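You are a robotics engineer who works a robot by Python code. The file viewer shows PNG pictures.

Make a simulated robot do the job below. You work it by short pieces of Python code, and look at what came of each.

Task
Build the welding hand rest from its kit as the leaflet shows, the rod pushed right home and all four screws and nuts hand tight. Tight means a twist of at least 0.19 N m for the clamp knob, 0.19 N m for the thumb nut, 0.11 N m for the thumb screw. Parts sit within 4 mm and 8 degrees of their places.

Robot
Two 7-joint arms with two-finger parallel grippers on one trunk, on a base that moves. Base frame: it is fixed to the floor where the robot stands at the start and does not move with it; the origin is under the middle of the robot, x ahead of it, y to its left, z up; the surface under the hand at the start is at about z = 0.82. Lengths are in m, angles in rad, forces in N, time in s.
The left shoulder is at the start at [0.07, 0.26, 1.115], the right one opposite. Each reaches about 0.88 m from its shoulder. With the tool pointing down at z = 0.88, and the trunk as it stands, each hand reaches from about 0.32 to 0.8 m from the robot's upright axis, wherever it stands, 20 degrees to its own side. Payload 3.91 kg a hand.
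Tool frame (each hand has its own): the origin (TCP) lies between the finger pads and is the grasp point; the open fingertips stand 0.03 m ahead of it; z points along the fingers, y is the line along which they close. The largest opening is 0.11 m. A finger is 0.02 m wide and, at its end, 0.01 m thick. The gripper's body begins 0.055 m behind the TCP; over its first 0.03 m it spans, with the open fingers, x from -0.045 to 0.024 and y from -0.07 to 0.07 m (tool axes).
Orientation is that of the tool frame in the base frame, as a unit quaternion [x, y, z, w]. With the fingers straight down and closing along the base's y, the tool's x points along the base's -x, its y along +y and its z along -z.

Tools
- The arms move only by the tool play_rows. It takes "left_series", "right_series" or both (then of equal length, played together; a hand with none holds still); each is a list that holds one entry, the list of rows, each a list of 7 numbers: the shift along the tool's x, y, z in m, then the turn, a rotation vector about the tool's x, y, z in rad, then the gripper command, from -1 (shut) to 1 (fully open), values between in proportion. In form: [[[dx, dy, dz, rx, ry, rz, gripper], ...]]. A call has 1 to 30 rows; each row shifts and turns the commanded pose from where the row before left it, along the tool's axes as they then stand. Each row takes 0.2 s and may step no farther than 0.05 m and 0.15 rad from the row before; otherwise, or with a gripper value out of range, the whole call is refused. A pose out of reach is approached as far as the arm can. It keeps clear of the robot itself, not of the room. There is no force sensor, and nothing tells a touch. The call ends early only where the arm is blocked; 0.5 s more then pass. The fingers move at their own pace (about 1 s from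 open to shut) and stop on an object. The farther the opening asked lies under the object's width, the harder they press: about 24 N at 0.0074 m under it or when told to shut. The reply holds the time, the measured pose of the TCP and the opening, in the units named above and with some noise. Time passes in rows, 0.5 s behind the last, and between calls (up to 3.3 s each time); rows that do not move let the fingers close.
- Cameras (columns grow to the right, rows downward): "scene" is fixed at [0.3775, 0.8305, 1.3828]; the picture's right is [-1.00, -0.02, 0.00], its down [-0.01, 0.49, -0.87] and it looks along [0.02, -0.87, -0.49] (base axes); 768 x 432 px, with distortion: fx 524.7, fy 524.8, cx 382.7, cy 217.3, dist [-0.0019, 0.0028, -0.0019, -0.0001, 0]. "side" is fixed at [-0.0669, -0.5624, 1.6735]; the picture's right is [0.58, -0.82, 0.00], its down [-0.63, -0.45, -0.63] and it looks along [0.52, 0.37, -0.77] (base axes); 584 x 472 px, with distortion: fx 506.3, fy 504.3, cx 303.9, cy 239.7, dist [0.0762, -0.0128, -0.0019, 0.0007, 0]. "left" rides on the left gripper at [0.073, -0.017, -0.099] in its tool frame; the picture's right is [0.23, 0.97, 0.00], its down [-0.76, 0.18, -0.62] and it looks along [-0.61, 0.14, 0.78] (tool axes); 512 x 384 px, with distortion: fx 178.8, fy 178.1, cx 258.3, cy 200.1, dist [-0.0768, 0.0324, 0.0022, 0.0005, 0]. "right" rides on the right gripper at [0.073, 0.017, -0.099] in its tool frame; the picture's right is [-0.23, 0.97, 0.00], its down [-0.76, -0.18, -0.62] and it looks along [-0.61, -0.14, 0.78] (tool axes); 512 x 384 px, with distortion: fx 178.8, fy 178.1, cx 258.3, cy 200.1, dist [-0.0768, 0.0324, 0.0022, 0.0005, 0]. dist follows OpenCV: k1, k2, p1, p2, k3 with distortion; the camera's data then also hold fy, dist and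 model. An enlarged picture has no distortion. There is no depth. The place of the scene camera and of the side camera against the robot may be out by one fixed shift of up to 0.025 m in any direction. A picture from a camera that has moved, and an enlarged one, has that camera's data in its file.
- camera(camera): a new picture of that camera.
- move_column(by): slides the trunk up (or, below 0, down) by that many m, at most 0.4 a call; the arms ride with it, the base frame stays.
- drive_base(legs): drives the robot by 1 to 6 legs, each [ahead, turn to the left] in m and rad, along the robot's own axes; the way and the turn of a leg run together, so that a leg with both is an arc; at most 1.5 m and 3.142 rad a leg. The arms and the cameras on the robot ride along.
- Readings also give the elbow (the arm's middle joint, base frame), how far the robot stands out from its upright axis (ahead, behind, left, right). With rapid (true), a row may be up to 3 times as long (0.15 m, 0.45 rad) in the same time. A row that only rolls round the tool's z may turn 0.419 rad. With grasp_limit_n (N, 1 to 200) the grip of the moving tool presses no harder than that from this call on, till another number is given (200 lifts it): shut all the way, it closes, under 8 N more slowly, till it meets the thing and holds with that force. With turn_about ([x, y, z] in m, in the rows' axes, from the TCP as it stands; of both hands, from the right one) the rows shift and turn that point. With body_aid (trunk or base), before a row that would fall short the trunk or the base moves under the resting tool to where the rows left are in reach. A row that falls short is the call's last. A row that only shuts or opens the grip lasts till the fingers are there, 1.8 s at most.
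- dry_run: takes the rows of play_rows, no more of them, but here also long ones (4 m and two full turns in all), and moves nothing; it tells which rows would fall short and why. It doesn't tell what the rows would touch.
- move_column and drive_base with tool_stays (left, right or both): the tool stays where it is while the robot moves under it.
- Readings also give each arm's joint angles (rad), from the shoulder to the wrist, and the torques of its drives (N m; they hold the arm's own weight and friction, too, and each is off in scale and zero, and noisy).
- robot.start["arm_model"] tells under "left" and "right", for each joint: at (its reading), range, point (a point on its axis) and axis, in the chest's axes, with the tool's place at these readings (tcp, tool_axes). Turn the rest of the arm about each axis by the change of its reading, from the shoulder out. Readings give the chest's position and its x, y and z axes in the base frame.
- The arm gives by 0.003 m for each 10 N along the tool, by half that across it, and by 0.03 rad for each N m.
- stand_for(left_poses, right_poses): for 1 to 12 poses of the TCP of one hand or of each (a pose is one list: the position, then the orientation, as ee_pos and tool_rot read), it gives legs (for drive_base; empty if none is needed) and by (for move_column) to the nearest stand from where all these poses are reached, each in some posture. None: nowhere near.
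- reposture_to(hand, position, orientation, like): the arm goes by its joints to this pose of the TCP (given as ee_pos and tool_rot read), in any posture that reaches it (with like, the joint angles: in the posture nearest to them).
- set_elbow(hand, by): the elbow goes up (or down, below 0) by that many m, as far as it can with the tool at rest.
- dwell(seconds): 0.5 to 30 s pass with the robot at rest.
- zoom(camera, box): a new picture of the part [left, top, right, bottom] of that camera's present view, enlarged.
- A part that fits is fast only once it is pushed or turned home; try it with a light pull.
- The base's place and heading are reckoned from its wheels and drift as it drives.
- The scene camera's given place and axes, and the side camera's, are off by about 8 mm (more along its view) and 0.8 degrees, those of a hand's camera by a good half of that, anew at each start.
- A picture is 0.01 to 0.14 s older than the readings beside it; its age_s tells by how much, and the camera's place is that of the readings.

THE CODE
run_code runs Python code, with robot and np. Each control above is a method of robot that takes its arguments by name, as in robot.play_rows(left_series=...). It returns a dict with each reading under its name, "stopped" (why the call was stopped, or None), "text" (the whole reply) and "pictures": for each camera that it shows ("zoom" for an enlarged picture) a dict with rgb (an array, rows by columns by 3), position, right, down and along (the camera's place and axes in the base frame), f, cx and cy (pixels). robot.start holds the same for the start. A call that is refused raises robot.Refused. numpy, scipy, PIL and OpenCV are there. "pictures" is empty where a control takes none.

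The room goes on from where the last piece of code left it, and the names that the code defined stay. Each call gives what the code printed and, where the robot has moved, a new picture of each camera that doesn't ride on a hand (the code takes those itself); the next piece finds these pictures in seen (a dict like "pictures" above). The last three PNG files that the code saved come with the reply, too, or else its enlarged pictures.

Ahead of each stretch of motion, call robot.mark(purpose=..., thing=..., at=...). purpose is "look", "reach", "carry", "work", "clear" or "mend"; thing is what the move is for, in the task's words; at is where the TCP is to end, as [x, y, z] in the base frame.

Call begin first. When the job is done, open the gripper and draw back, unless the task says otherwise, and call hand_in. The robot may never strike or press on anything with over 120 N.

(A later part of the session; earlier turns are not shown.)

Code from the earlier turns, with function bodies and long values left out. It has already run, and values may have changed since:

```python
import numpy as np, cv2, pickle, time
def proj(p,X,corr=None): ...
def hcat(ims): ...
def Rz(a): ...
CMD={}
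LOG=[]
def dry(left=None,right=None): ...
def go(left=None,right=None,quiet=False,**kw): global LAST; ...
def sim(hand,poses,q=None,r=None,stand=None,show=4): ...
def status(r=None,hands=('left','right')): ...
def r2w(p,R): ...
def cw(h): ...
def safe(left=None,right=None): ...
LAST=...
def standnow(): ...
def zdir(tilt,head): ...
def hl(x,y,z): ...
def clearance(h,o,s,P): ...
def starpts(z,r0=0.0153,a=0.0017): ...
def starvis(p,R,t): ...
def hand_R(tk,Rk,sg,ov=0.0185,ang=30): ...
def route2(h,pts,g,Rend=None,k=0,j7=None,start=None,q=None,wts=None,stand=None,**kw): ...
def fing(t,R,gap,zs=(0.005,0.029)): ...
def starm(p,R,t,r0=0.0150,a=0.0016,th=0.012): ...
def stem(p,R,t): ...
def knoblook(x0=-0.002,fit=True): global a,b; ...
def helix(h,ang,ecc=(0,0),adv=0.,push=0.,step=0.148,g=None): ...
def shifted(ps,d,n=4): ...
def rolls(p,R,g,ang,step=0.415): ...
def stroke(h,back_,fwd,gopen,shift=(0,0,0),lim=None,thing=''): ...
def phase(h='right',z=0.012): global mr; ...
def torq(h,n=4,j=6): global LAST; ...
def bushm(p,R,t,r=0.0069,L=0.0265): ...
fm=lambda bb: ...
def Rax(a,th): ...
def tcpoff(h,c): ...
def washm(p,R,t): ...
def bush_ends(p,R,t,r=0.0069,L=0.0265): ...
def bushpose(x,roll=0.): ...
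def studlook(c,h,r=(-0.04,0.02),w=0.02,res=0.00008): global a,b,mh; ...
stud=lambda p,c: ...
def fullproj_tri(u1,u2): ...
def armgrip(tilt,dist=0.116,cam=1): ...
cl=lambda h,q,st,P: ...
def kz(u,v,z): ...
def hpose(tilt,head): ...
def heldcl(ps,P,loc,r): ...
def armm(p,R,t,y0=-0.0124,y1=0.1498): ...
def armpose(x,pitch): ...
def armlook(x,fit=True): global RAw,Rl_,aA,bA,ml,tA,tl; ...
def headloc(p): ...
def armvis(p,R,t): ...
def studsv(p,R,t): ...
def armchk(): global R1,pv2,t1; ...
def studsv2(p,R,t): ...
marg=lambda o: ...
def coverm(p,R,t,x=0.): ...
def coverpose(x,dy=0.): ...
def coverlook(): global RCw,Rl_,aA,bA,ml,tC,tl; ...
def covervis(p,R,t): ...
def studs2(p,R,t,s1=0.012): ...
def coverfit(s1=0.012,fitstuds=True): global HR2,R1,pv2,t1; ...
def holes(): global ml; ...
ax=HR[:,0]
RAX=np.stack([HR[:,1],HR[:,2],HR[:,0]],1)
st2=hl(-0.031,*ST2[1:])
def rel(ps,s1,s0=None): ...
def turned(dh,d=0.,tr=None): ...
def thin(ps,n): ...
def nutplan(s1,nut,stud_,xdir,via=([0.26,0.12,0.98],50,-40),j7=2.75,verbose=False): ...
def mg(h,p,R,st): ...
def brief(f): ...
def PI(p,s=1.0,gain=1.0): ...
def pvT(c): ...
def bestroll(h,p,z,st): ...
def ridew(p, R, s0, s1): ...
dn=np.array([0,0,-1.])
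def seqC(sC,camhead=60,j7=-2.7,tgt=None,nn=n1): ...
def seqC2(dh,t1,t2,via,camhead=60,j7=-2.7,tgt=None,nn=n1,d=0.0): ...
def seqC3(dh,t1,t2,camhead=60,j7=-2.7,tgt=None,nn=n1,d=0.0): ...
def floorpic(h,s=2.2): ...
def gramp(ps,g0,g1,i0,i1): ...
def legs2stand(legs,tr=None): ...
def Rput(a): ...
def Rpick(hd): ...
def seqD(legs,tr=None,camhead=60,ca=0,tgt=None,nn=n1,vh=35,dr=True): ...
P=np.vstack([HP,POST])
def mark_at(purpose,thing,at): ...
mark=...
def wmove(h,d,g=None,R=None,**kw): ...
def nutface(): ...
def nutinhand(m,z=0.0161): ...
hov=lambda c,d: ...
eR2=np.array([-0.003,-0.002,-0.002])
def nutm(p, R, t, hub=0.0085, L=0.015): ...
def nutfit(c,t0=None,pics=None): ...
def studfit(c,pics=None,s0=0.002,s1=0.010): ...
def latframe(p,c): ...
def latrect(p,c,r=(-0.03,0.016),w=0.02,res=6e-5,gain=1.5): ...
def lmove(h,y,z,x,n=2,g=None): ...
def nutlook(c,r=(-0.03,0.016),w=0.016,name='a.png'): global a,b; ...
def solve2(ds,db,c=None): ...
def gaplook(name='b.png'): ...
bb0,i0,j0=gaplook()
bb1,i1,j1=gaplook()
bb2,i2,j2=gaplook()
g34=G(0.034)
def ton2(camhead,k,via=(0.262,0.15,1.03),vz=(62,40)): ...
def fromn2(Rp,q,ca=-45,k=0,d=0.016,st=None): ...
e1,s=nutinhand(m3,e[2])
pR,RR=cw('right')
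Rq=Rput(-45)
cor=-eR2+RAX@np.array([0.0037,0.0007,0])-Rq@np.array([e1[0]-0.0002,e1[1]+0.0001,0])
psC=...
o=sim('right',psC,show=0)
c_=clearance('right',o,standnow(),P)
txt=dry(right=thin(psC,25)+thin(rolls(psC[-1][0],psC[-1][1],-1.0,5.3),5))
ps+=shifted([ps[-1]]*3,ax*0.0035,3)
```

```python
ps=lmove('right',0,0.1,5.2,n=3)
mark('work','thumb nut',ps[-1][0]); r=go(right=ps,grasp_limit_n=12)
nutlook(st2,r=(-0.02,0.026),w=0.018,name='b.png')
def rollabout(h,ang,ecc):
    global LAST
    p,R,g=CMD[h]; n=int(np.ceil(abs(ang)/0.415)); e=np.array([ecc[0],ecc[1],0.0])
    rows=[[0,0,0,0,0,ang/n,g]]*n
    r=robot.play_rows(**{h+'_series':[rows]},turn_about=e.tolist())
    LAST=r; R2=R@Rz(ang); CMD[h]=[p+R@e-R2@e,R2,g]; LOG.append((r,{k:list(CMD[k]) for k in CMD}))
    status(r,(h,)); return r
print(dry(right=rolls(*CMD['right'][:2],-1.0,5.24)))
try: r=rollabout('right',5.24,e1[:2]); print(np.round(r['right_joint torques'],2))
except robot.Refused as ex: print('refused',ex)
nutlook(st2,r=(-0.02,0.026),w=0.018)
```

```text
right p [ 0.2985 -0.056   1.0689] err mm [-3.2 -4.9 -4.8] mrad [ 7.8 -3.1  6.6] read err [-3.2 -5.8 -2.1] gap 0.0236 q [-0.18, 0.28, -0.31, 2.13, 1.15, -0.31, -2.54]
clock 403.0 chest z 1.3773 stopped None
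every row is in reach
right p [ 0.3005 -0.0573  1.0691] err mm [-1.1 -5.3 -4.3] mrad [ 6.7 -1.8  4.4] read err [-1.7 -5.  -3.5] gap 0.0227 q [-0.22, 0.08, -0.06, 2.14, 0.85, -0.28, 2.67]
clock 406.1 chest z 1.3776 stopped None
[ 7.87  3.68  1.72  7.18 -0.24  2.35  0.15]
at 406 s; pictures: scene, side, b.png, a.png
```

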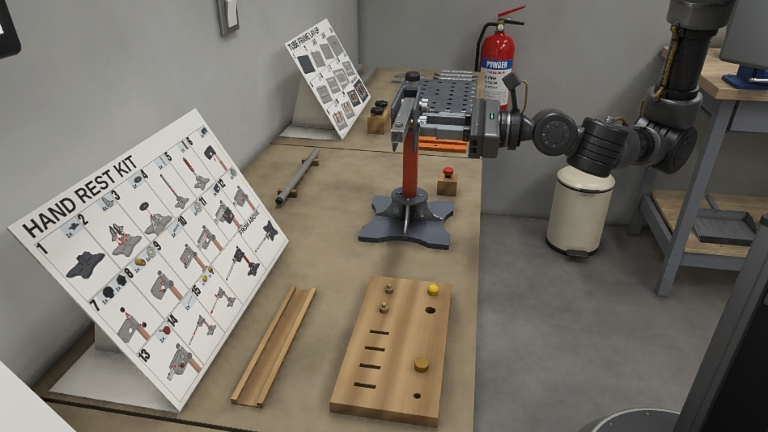

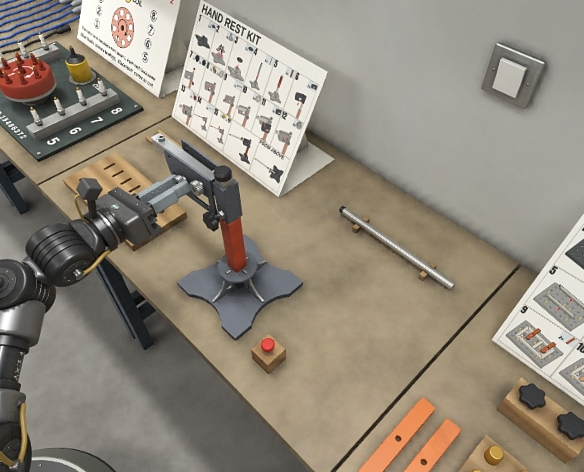

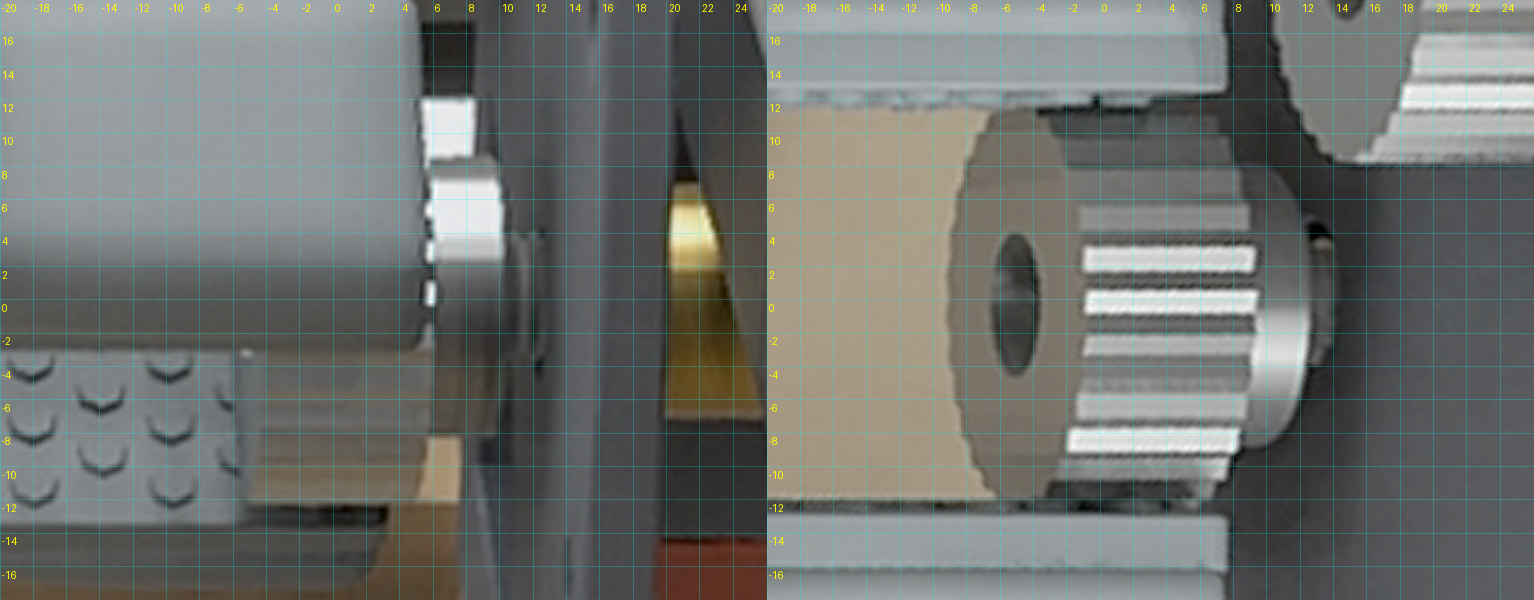

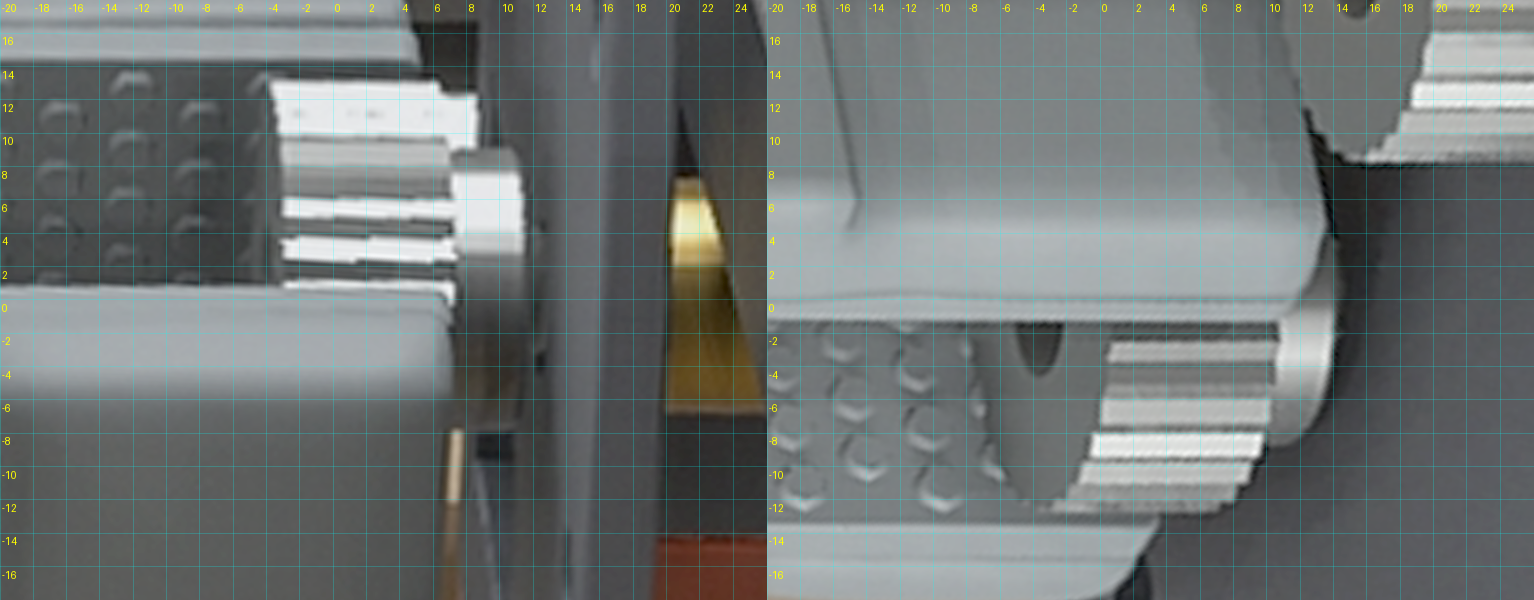

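```python
ps=lmove('right',0,0,-3.0,n=1)
mark('work','thumb nut',ps[-1][0]); r=go(right=ps)
nutlook(st2,r=(-0.02,0.026),w=0.018)
```

```text
right p [ 0.2983 -0.058   1.0693] err mm [-0.3 -6.5 -4. ] mrad [ 4.1 -0.8  8. ] read err [-1.  -4.9 -4.4] gap 0.0227 q [-0.23, 0.08, -0.07, 2.14, 0.85, -0.27, 2.67]
clock 406.6 chest z 1.3776 stopped None
at 407 s; pictures: scene, side, a.png
```

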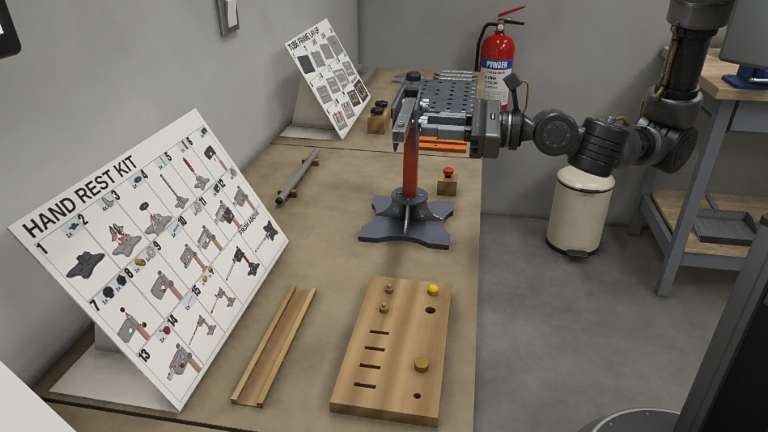

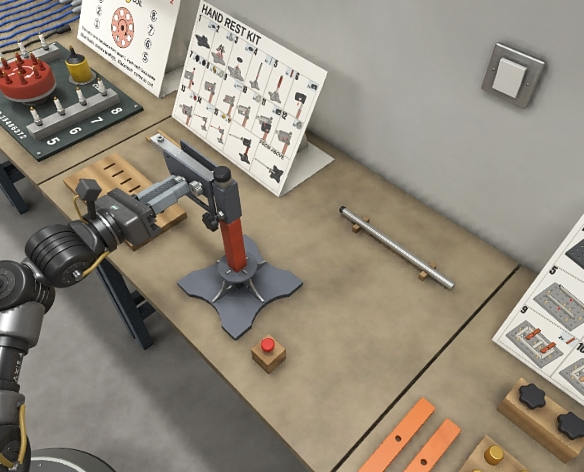

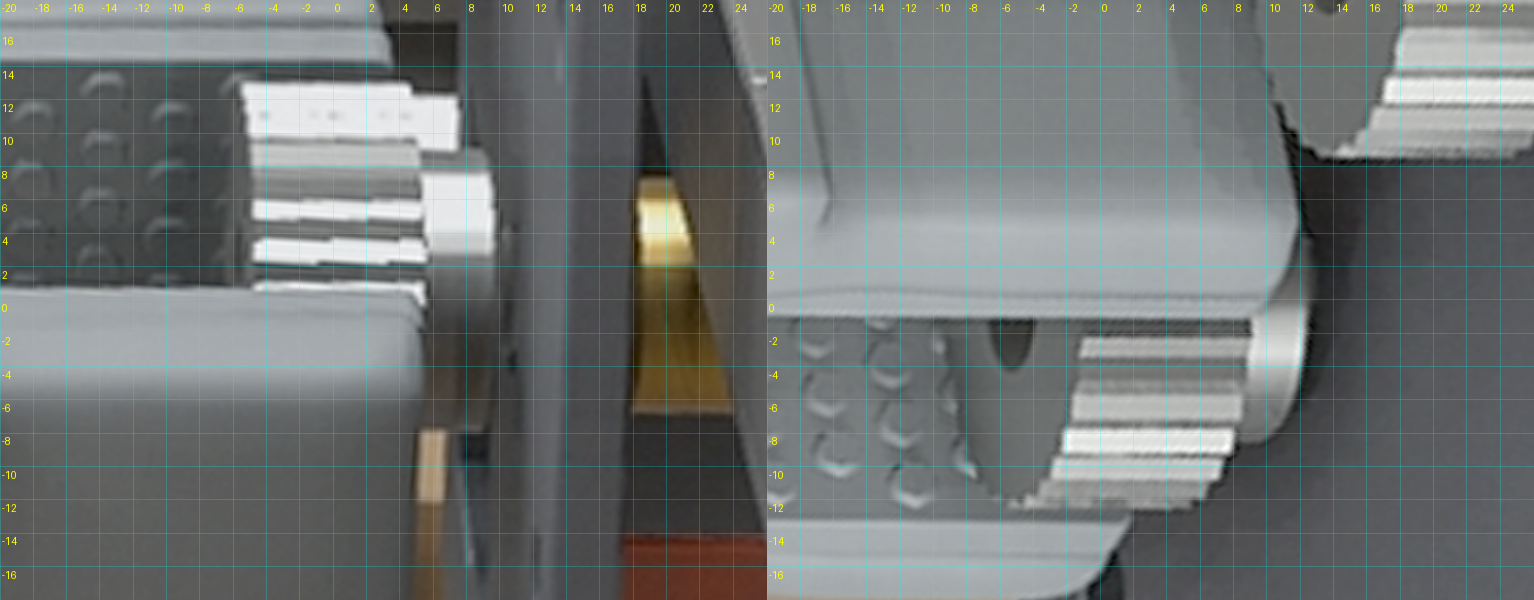

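```python
r=stroke('right',5.39,5.39,0.034,shift=(0.0008,0,0.003),lim=12,thing='thumb nut')
nutlook(st2,r=(-0.02,0.026),w=0.018)
```

```text
right p [ 0.3008 -0.0578  1.07  ] err mm [-0.8 -6.  -4.1] mrad [ 3.7 -2.4 10.4] read err [-0.7 -5.  -3.2] gap 0.0228 q [-0.22, 0.08, -0.06, 2.14, 0.84, -0.28, 2.66]
clock 414.3 chest z 1.3772 stopped None
[ 5.01  2.25  0.63  5.65 -0.13  1.15  0.1 ]
at 414 s; pictures: scene, side, a.png
```

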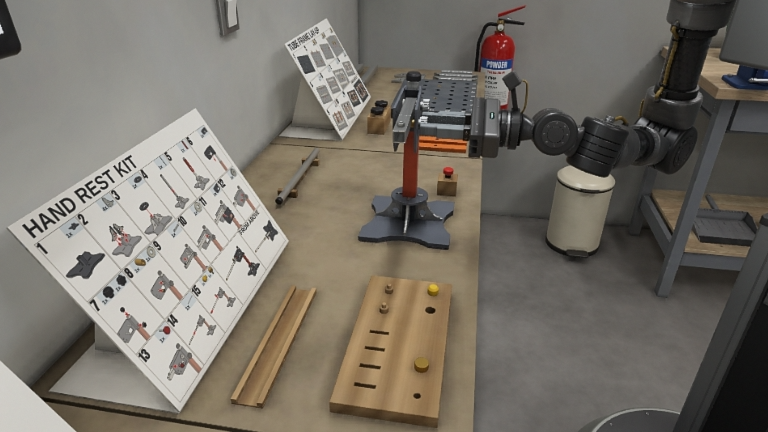

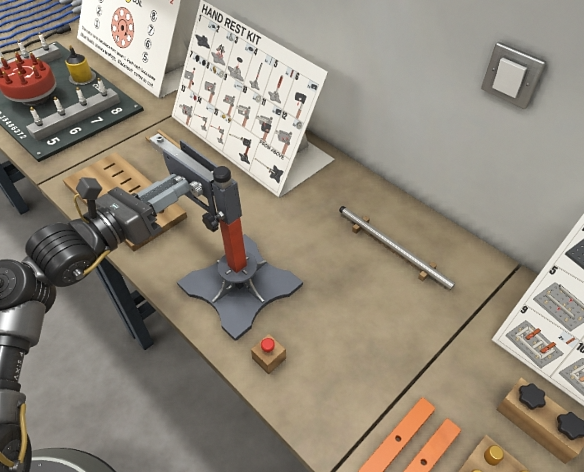

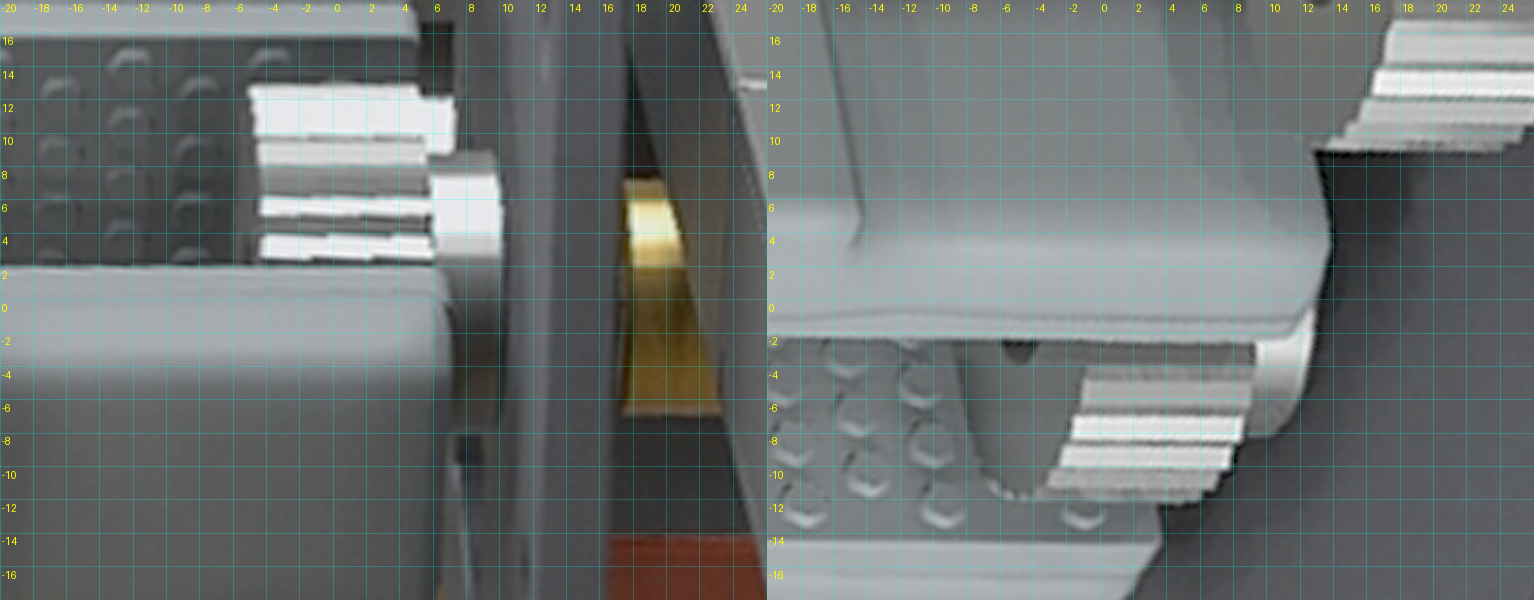

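```python
def edges(bb,ys=(0.040,0.085,0.125)):
    # inner edge of the cover's top and front edge of the back plate's top, from the side camera
    out=[]
    for y in ys:
        xs=np.arange(-0.027,0.022,5e-5)
        pr=np.zeros(len(xs))
        for dy in np.linspace(-0.002,0.002,9):
            X=np.array([hl(x,y+dy,0.081) for x in xs]); uv=proj(bb,X).astype(np.float32)
            im=np.asarray(bb['rgb']).astype(np.float32).mean(2)
            pr+=cv2.remap(im,uv[None,:,0],uv[None,:,1],cv2.INTER_LINEAR)[0]
        from scipy.ndimage import gaussian_filter1d as gf
        d=gf(pr,4,order=1)
        i=np.where((xs>0.0105)&(xs<0.0185))[0]; k=int(round(0.004/5e-5))
        xb=xs[i[np.argmax(d[i]*1.0)]]
        i=np.where((xs>-0.0255)&(xs<-0.014))[0]; xc=xs[i[np.argmax(np.minimum(d[i],3)+np.minimum(d[np.minimum(i+k,len(xs)-1)],3))]]
        out.append((xb-xc-0.004)*1000)
    return np.round(out,1)
for x in (bb0,bb1,bb2): print(edges(x))
bb3,i3,j3=gaplook(); print(edges(bb3))
r=stroke('right',5.39,5.39,0.034,shift=(0,0,0.0012),lim=12,thing='thumb nut')
nutlook(st2,r=(-0.02,0.026),w=0.018)
bb4,i4,j4=gaplook(); print(edges(bb4))
hcat([i3,i4]).save('b.png')
```

```text
[30.9 30.8 30.7]
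[29.9 30.4 31. ]
[28.5 30.4 32.3]
[28.4 30.4 32.2]
right p [ 0.3012 -0.0572  1.0692] err mm [-1.6 -5.2 -4.9] mrad [-0.9 -3.6  6.9] read err [-1.  -6.8 -2.2] gap 0.0228 q [-0.22, 0.08, -0.06, 2.13, 0.84, -0.28, 2.67]
clock 422.0 chest z 1.3772 stopped None
[ 5.36  2.45  0.53  6.3  -0.16  1.49  0.11]
[29.1 30.4 31.7]
at 422 s; pictures: scene, side, a.png, b.png
```

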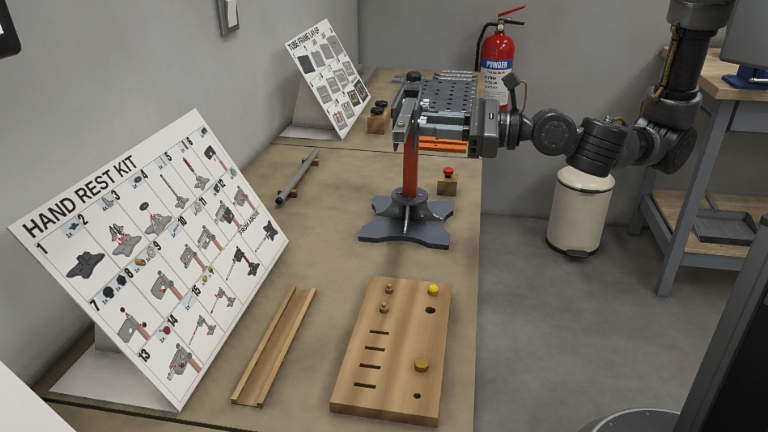

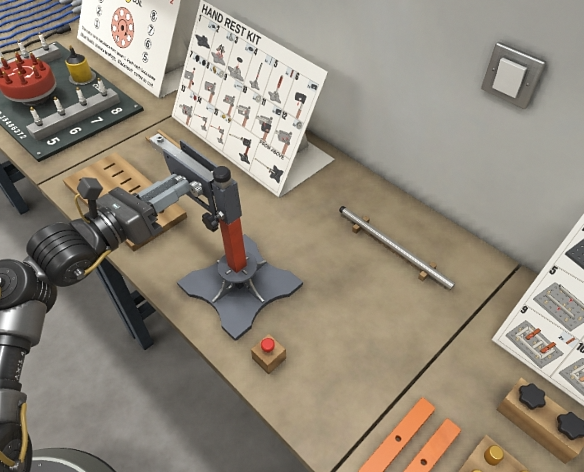

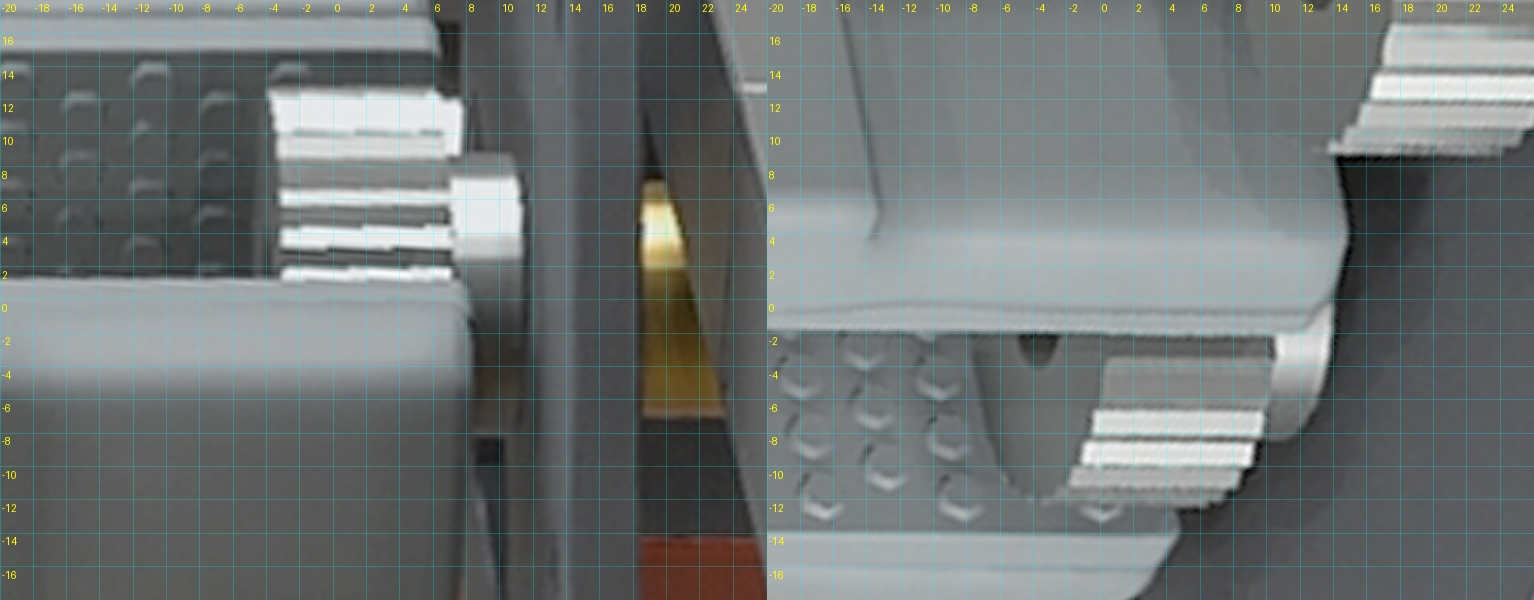

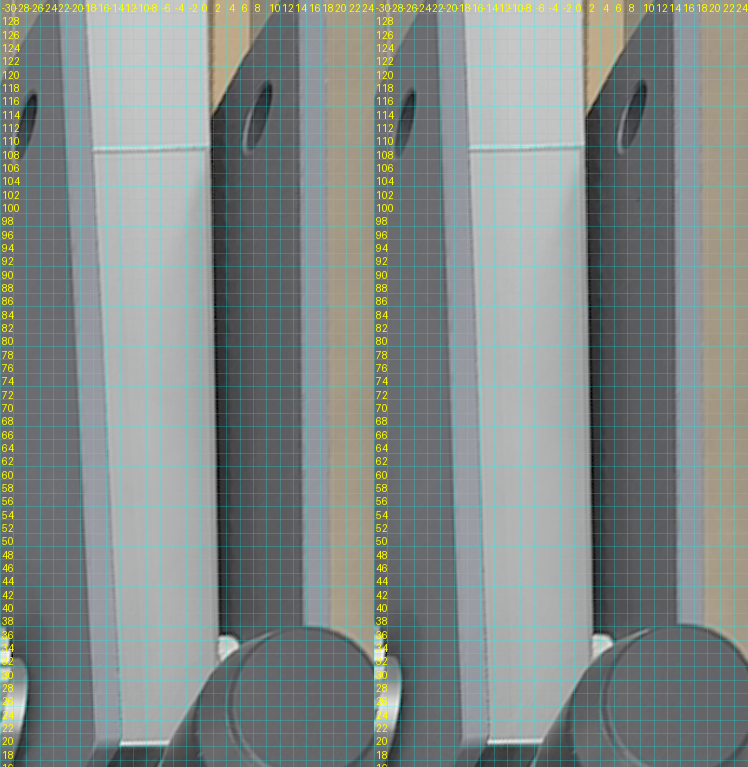

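```python
r=stroke('right',5.39,5.39,0.034,shift=(0,0,0.0012),lim=12,thing='thumb nut')
nutlook(st2,r=(-0.02,0.026),w=0.018)
bb5,i5,j5=gaplook(); print(edges(bb5))
```

```text
right p [ 0.3026 -0.0582  1.0705] err mm [-1.3 -6.  -3.6] mrad [-0.2 -1.   4. ] read err [-1.7 -7.1 -3.4] gap 0.0228 q [-0.22, 0.09, -0.07, 2.14, 0.86, -0.28, 2.66]
clock 430.0 chest z 1.3771 stopped None
[ 7.47  3.44  1.05  7.31 -0.34  2.55  0.08]
[28.8 29.1 29.5]
at 430 s; pictures: scene, side, a.png
```

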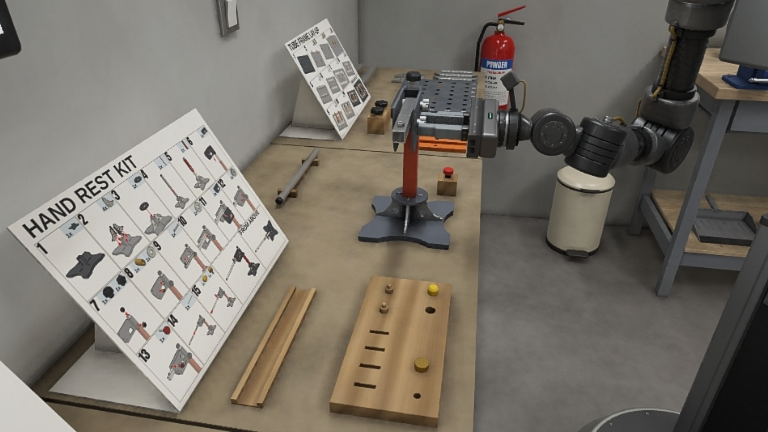

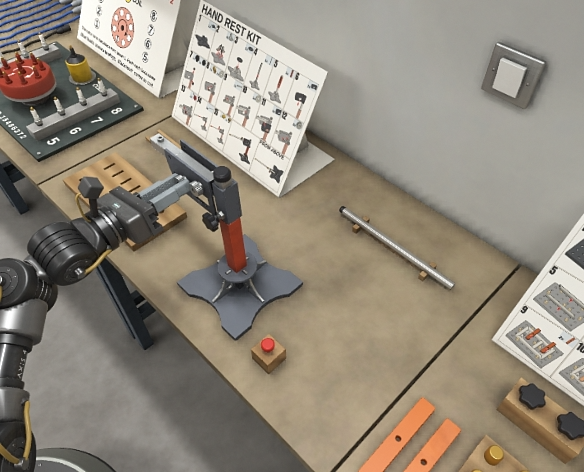

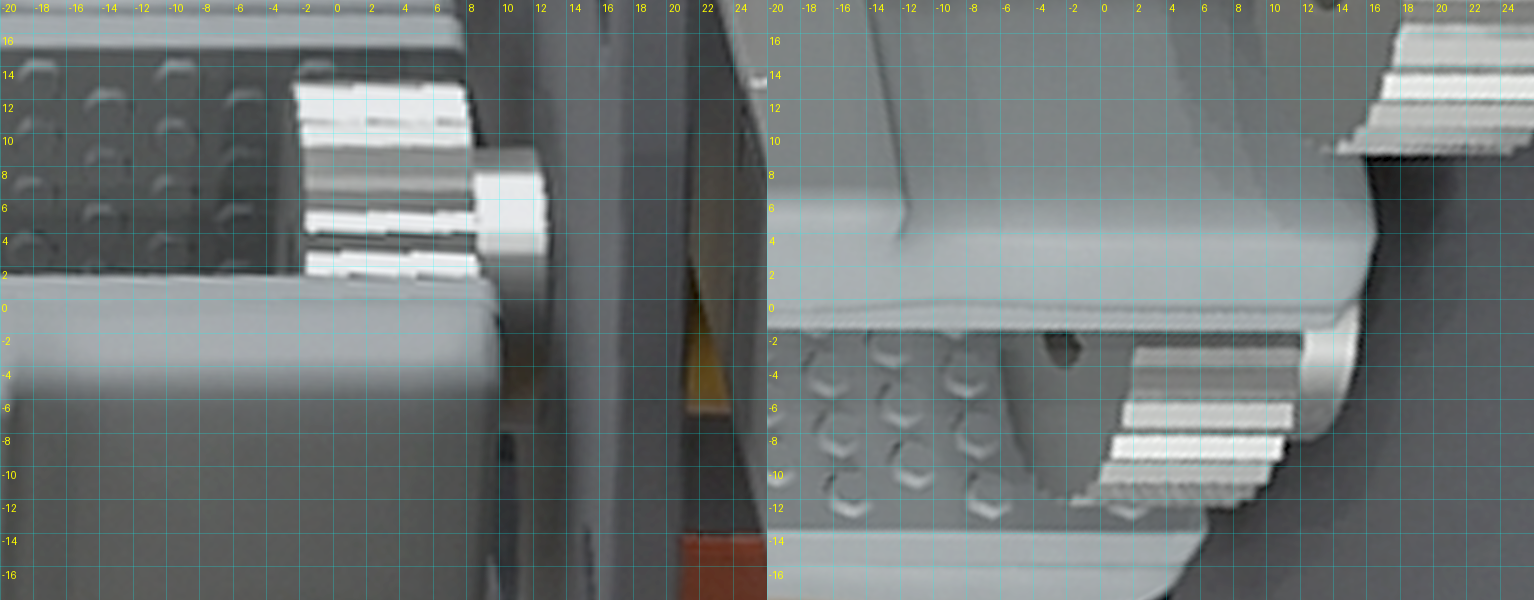

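```python
r=stroke('right',5.39,5.39,0.034,shift=(0,0,0.0012),lim=12,thing='thumb nut')
nutlook(st2,r=(-0.018,0.028),w=0.018)
bb5,i5,j5=gaplook(); print(edges(bb5))
```

```text
right p [ 0.3008 -0.0575  1.0718] err mm [-4.3 -5.  -2.3] mrad [-1.5 -4.5  9.5] read err [-3.3 -4.5 -2.4] gap 0.0227 q [-0.22, 0.09, -0.07, 2.14, 0.85, -0.28, 2.67]
clock 438.2 chest z 1.3774 stopped None
[3.61 3.54 1.72 4.68 0.24 0.92 0.29]
[28.3 28.  28. ]
at 440 s; pictures: scene, side, a.png
```

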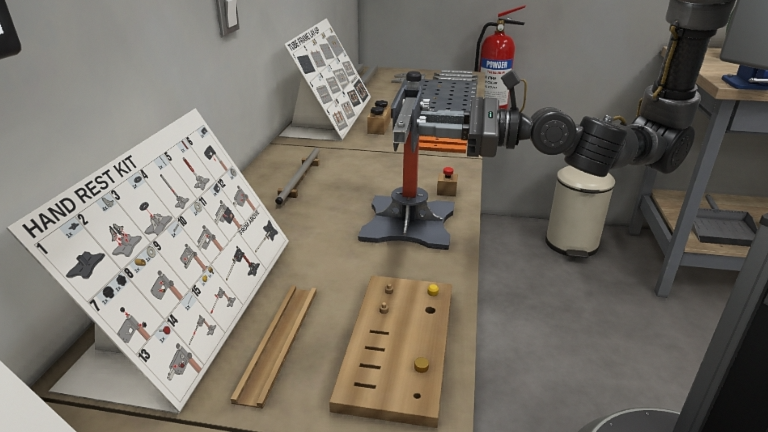

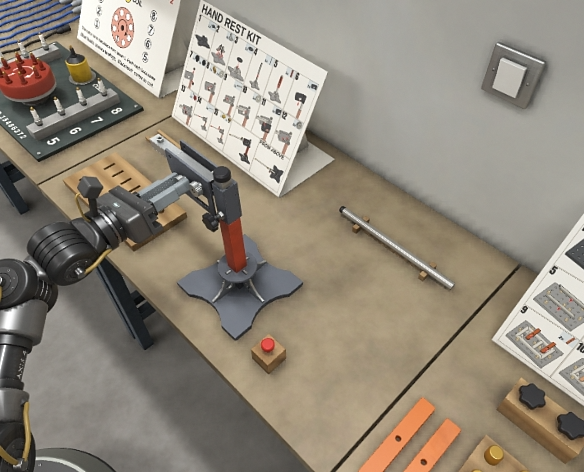

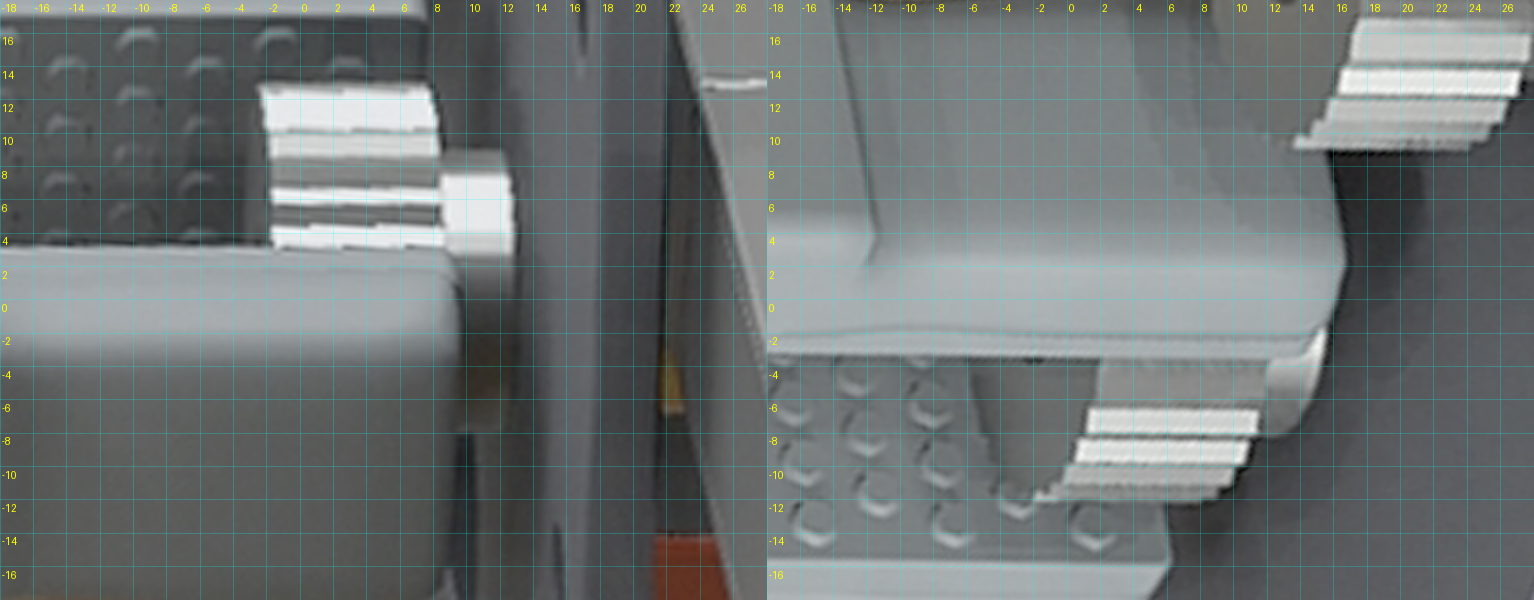

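```python
p,R,g=CMD['right']
ps=[(p,R,-1.0)]+rolls(p,R,-1.0,0.21,step=0.07)
safe(right=ps); mark('work','thumb nut',p); r=go(right=ps,grasp_limit_n=200)
torq('right',4)
nutlook(st2,r=(-0.018,0.028),w=0.018)
```

```text
right p [ 0.3031 -0.057   1.073 ] err mm [-2.1 -4.5 -1.1] mrad [-7.4 -5.1  8.8] read err [-2.8 -5.9 -1.7] gap 0.023 q [-0.22, 0.08, -0.05, 2.13, 0.83, -0.28, 2.87]
clock 441.4 chest z 1.3773 stopped None
J7 [0.37 0.36 0.38 0.35] mean 0.365
at 443 s; pictures: scene, side, a.png
```

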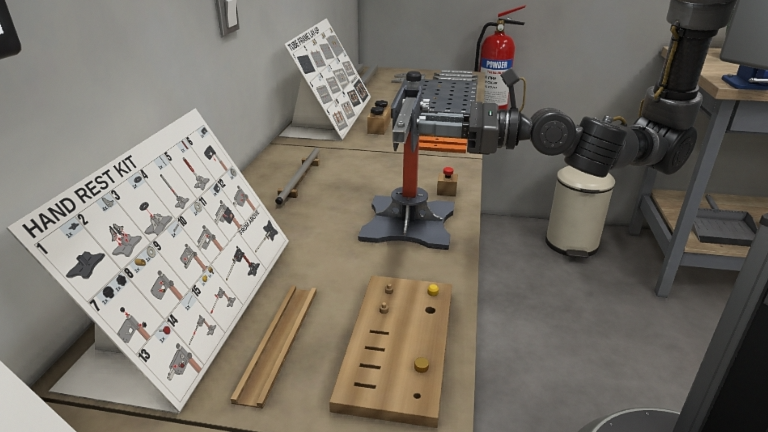

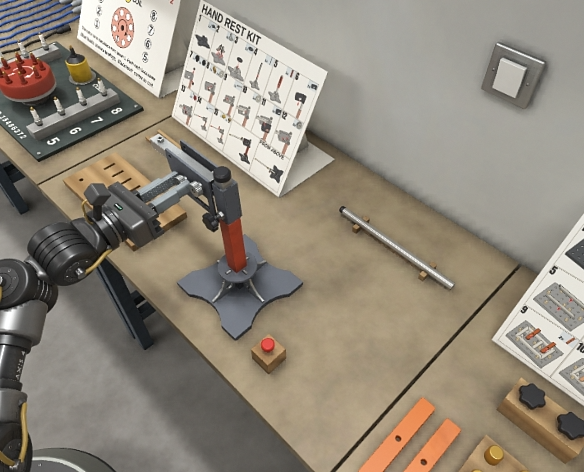

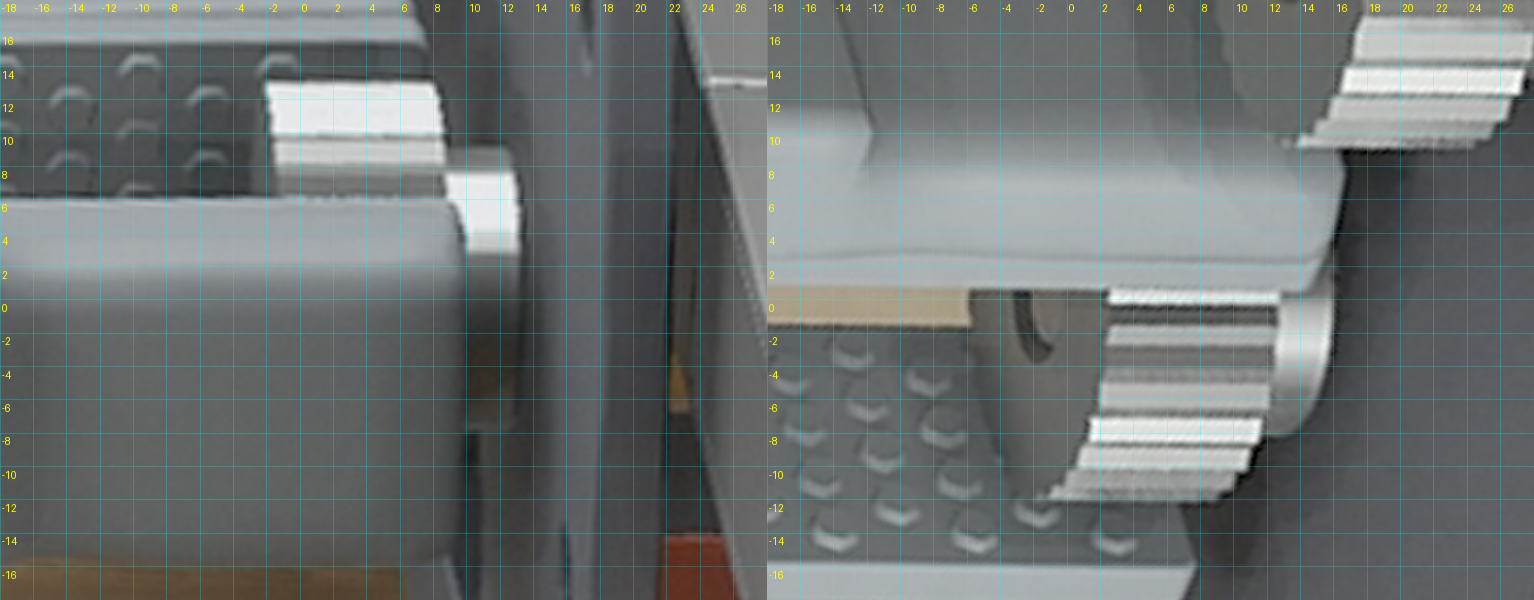

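```python
p,R,g=CMD['right']
ps=[(p,R,g34)]+rolls(p,R,g34,-0.5)
R2=ps[-1][1]; ps+=[(p,R2,-1.0)]+rolls(p,R2,-1.0,0.24,step=0.08)
safe(right=ps); mark('work','thumb nut',p); r=go(right=ps,grasp_limit_n=200)
torq('right',4)
nutlook(st2,r=(-0.018,0.028),w=0.018)
```

```text
right p [ 0.3027 -0.0575  1.0694] err mm [-2.4 -5.1 -4.7] mrad [ 5.7 -6.5  9.6] read err [-1.4 -5.6 -3.9] gap 0.0227 q [-0.22, 0.09, -0.07, 2.13, 0.85, -0.28, 2.63]
clock 445.8 chest z 1.3777 stopped None
J7 [ 0.06  0.05  0.01 -0.03] mean 0.022
at 448 s; pictures: scene, side, a.png
```

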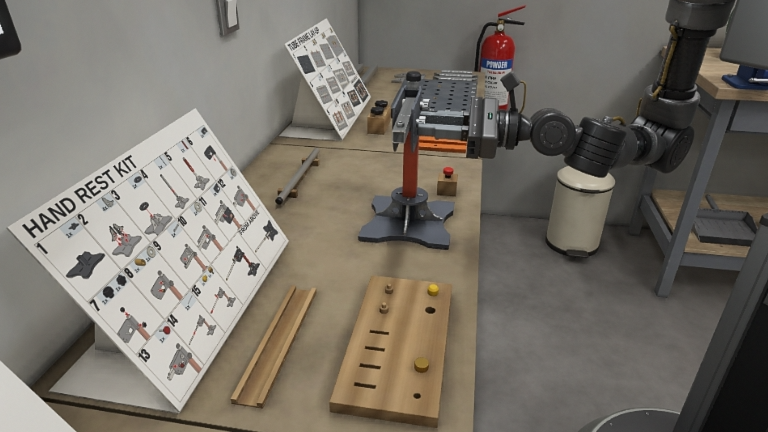

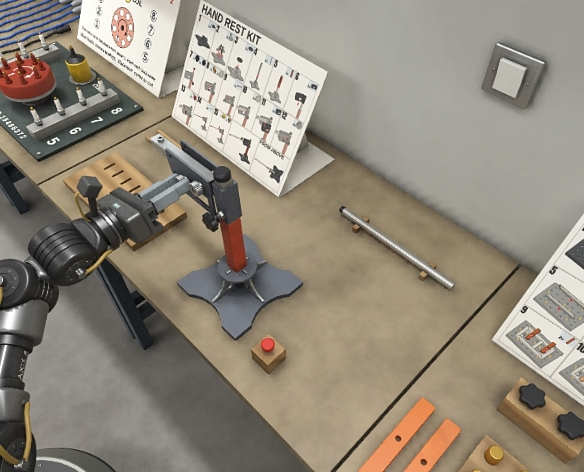

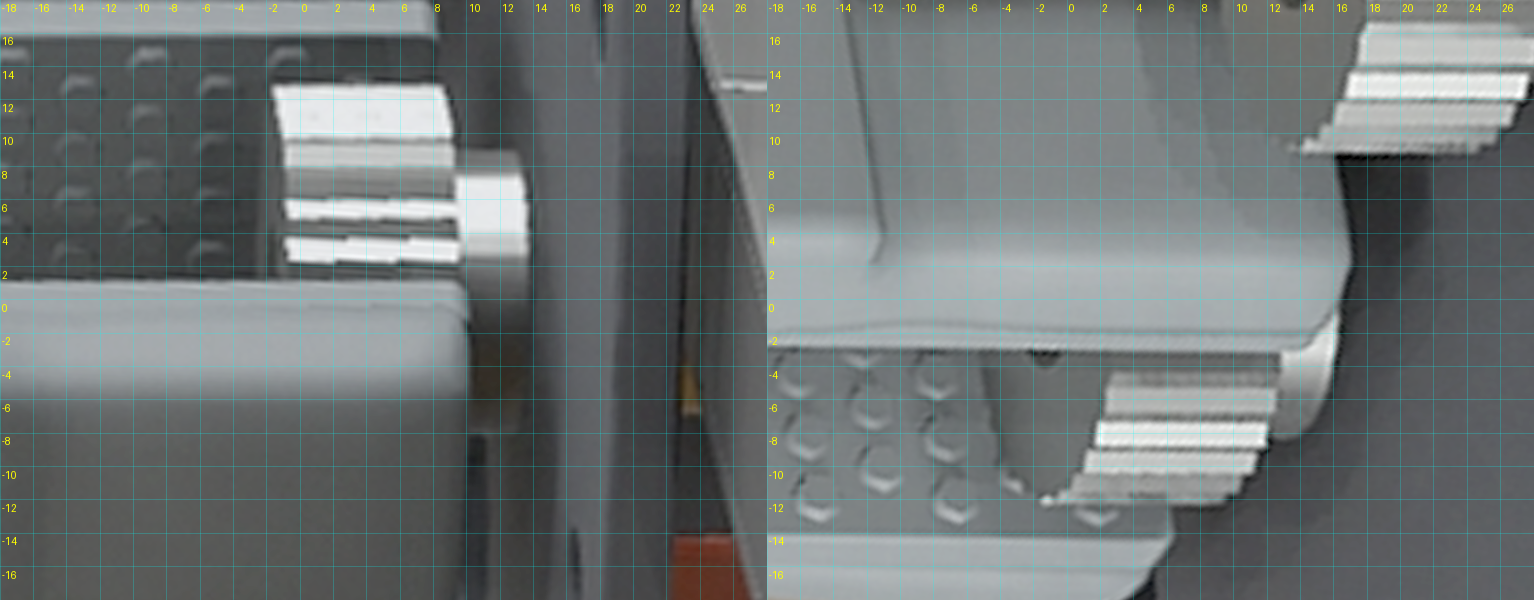

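```python
bb5,i5,j5=gaplook(); print(edges(bb5))
p,R,g=CMD['right']
ps=rolls(p,R,-1.0,0.12,step=0.06)
mark('work','thumb nut',p); r=go(right=ps)
torq('right',3)
nutlook(st2,r=(-0.018,0.028),w=0.018)
```

```text
[28.2 28.  27.9]
right p [ 0.302  -0.0582  1.0709] err mm [-3.1 -5.7 -3.2] mrad [-6.5 -5.6  5. ] read err [-0.9 -6.1 -2.5] gap 0.0223 q [-0.22, 0.08, -0.06, 2.13, 0.84, -0.28, 2.74]
clock 450.2 chest z 1.3777 stopped None
J7 [0.36 0.29 0.26] mean 0.303
at 452 s; pictures: scene, side, a.png
```

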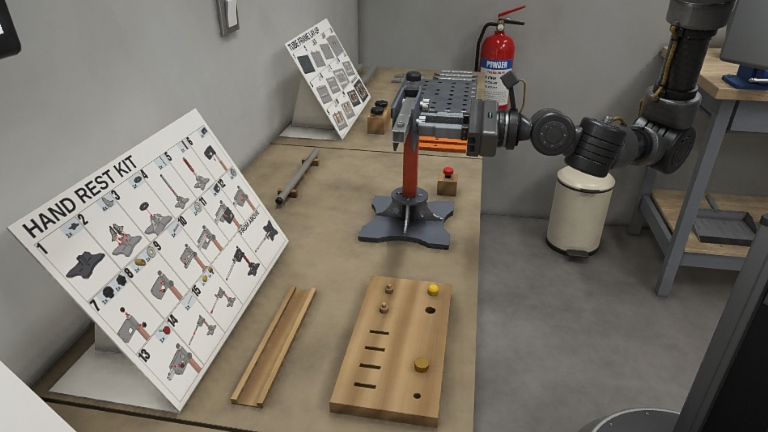

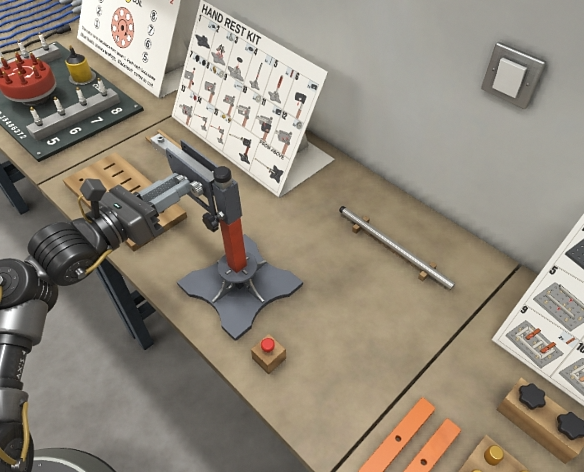

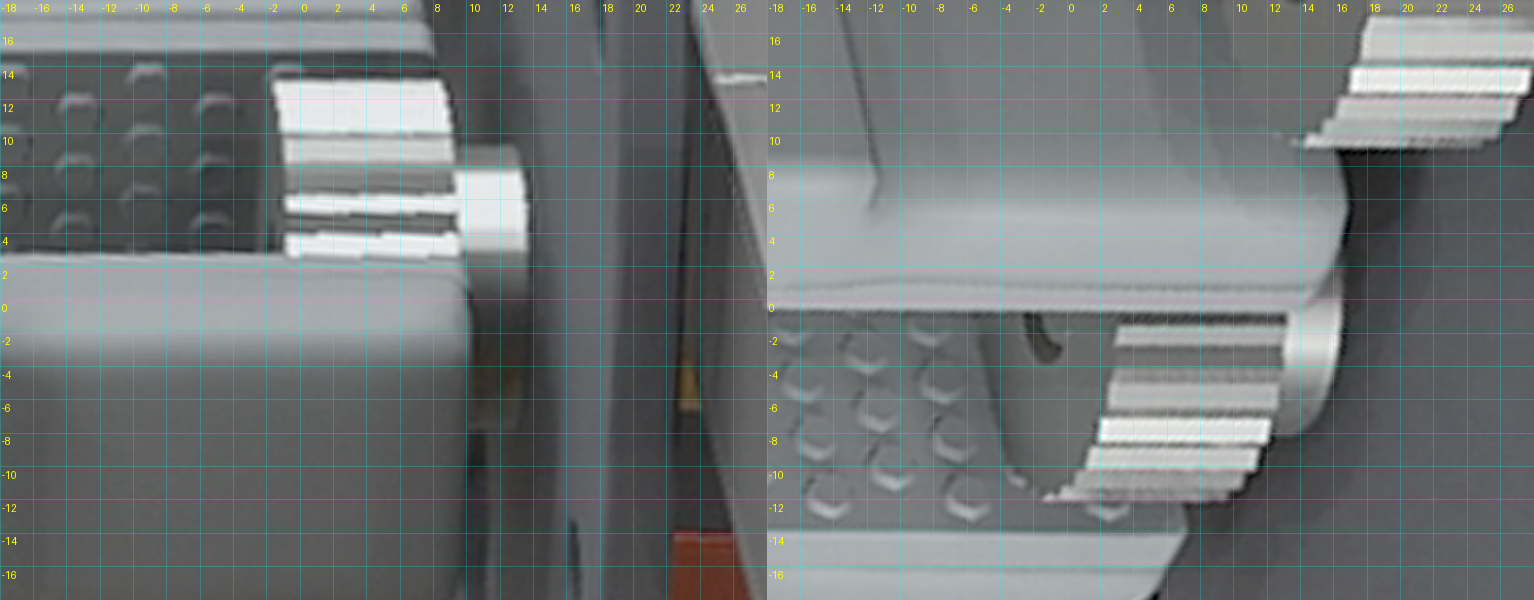

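```python
p,R,g=CMD['right']
ps=rolls(p,R,-1.0,0.16,step=0.06)
safe(right=ps); mark('work','thumb nut',p); r=go(right=ps)
torq('right',3)
nutlook(st2,r=(-0.018,0.028),w=0.018)
```

```text
right p [ 0.3028 -0.0572  1.0695] err mm [-2.3 -4.8 -4.6] mrad [-3.3 -5.2  5.7] read err [-0.9 -6.  -2.4] gap 0.0233 q [-0.22, 0.07, -0.05, 2.13, 0.83, -0.27, 2.9]
clock 453.3 chest z 1.3777 stopped None
J7 [0.4  0.39 0.36] mean 0.383
at 454 s; pictures: scene, side, a.png
```

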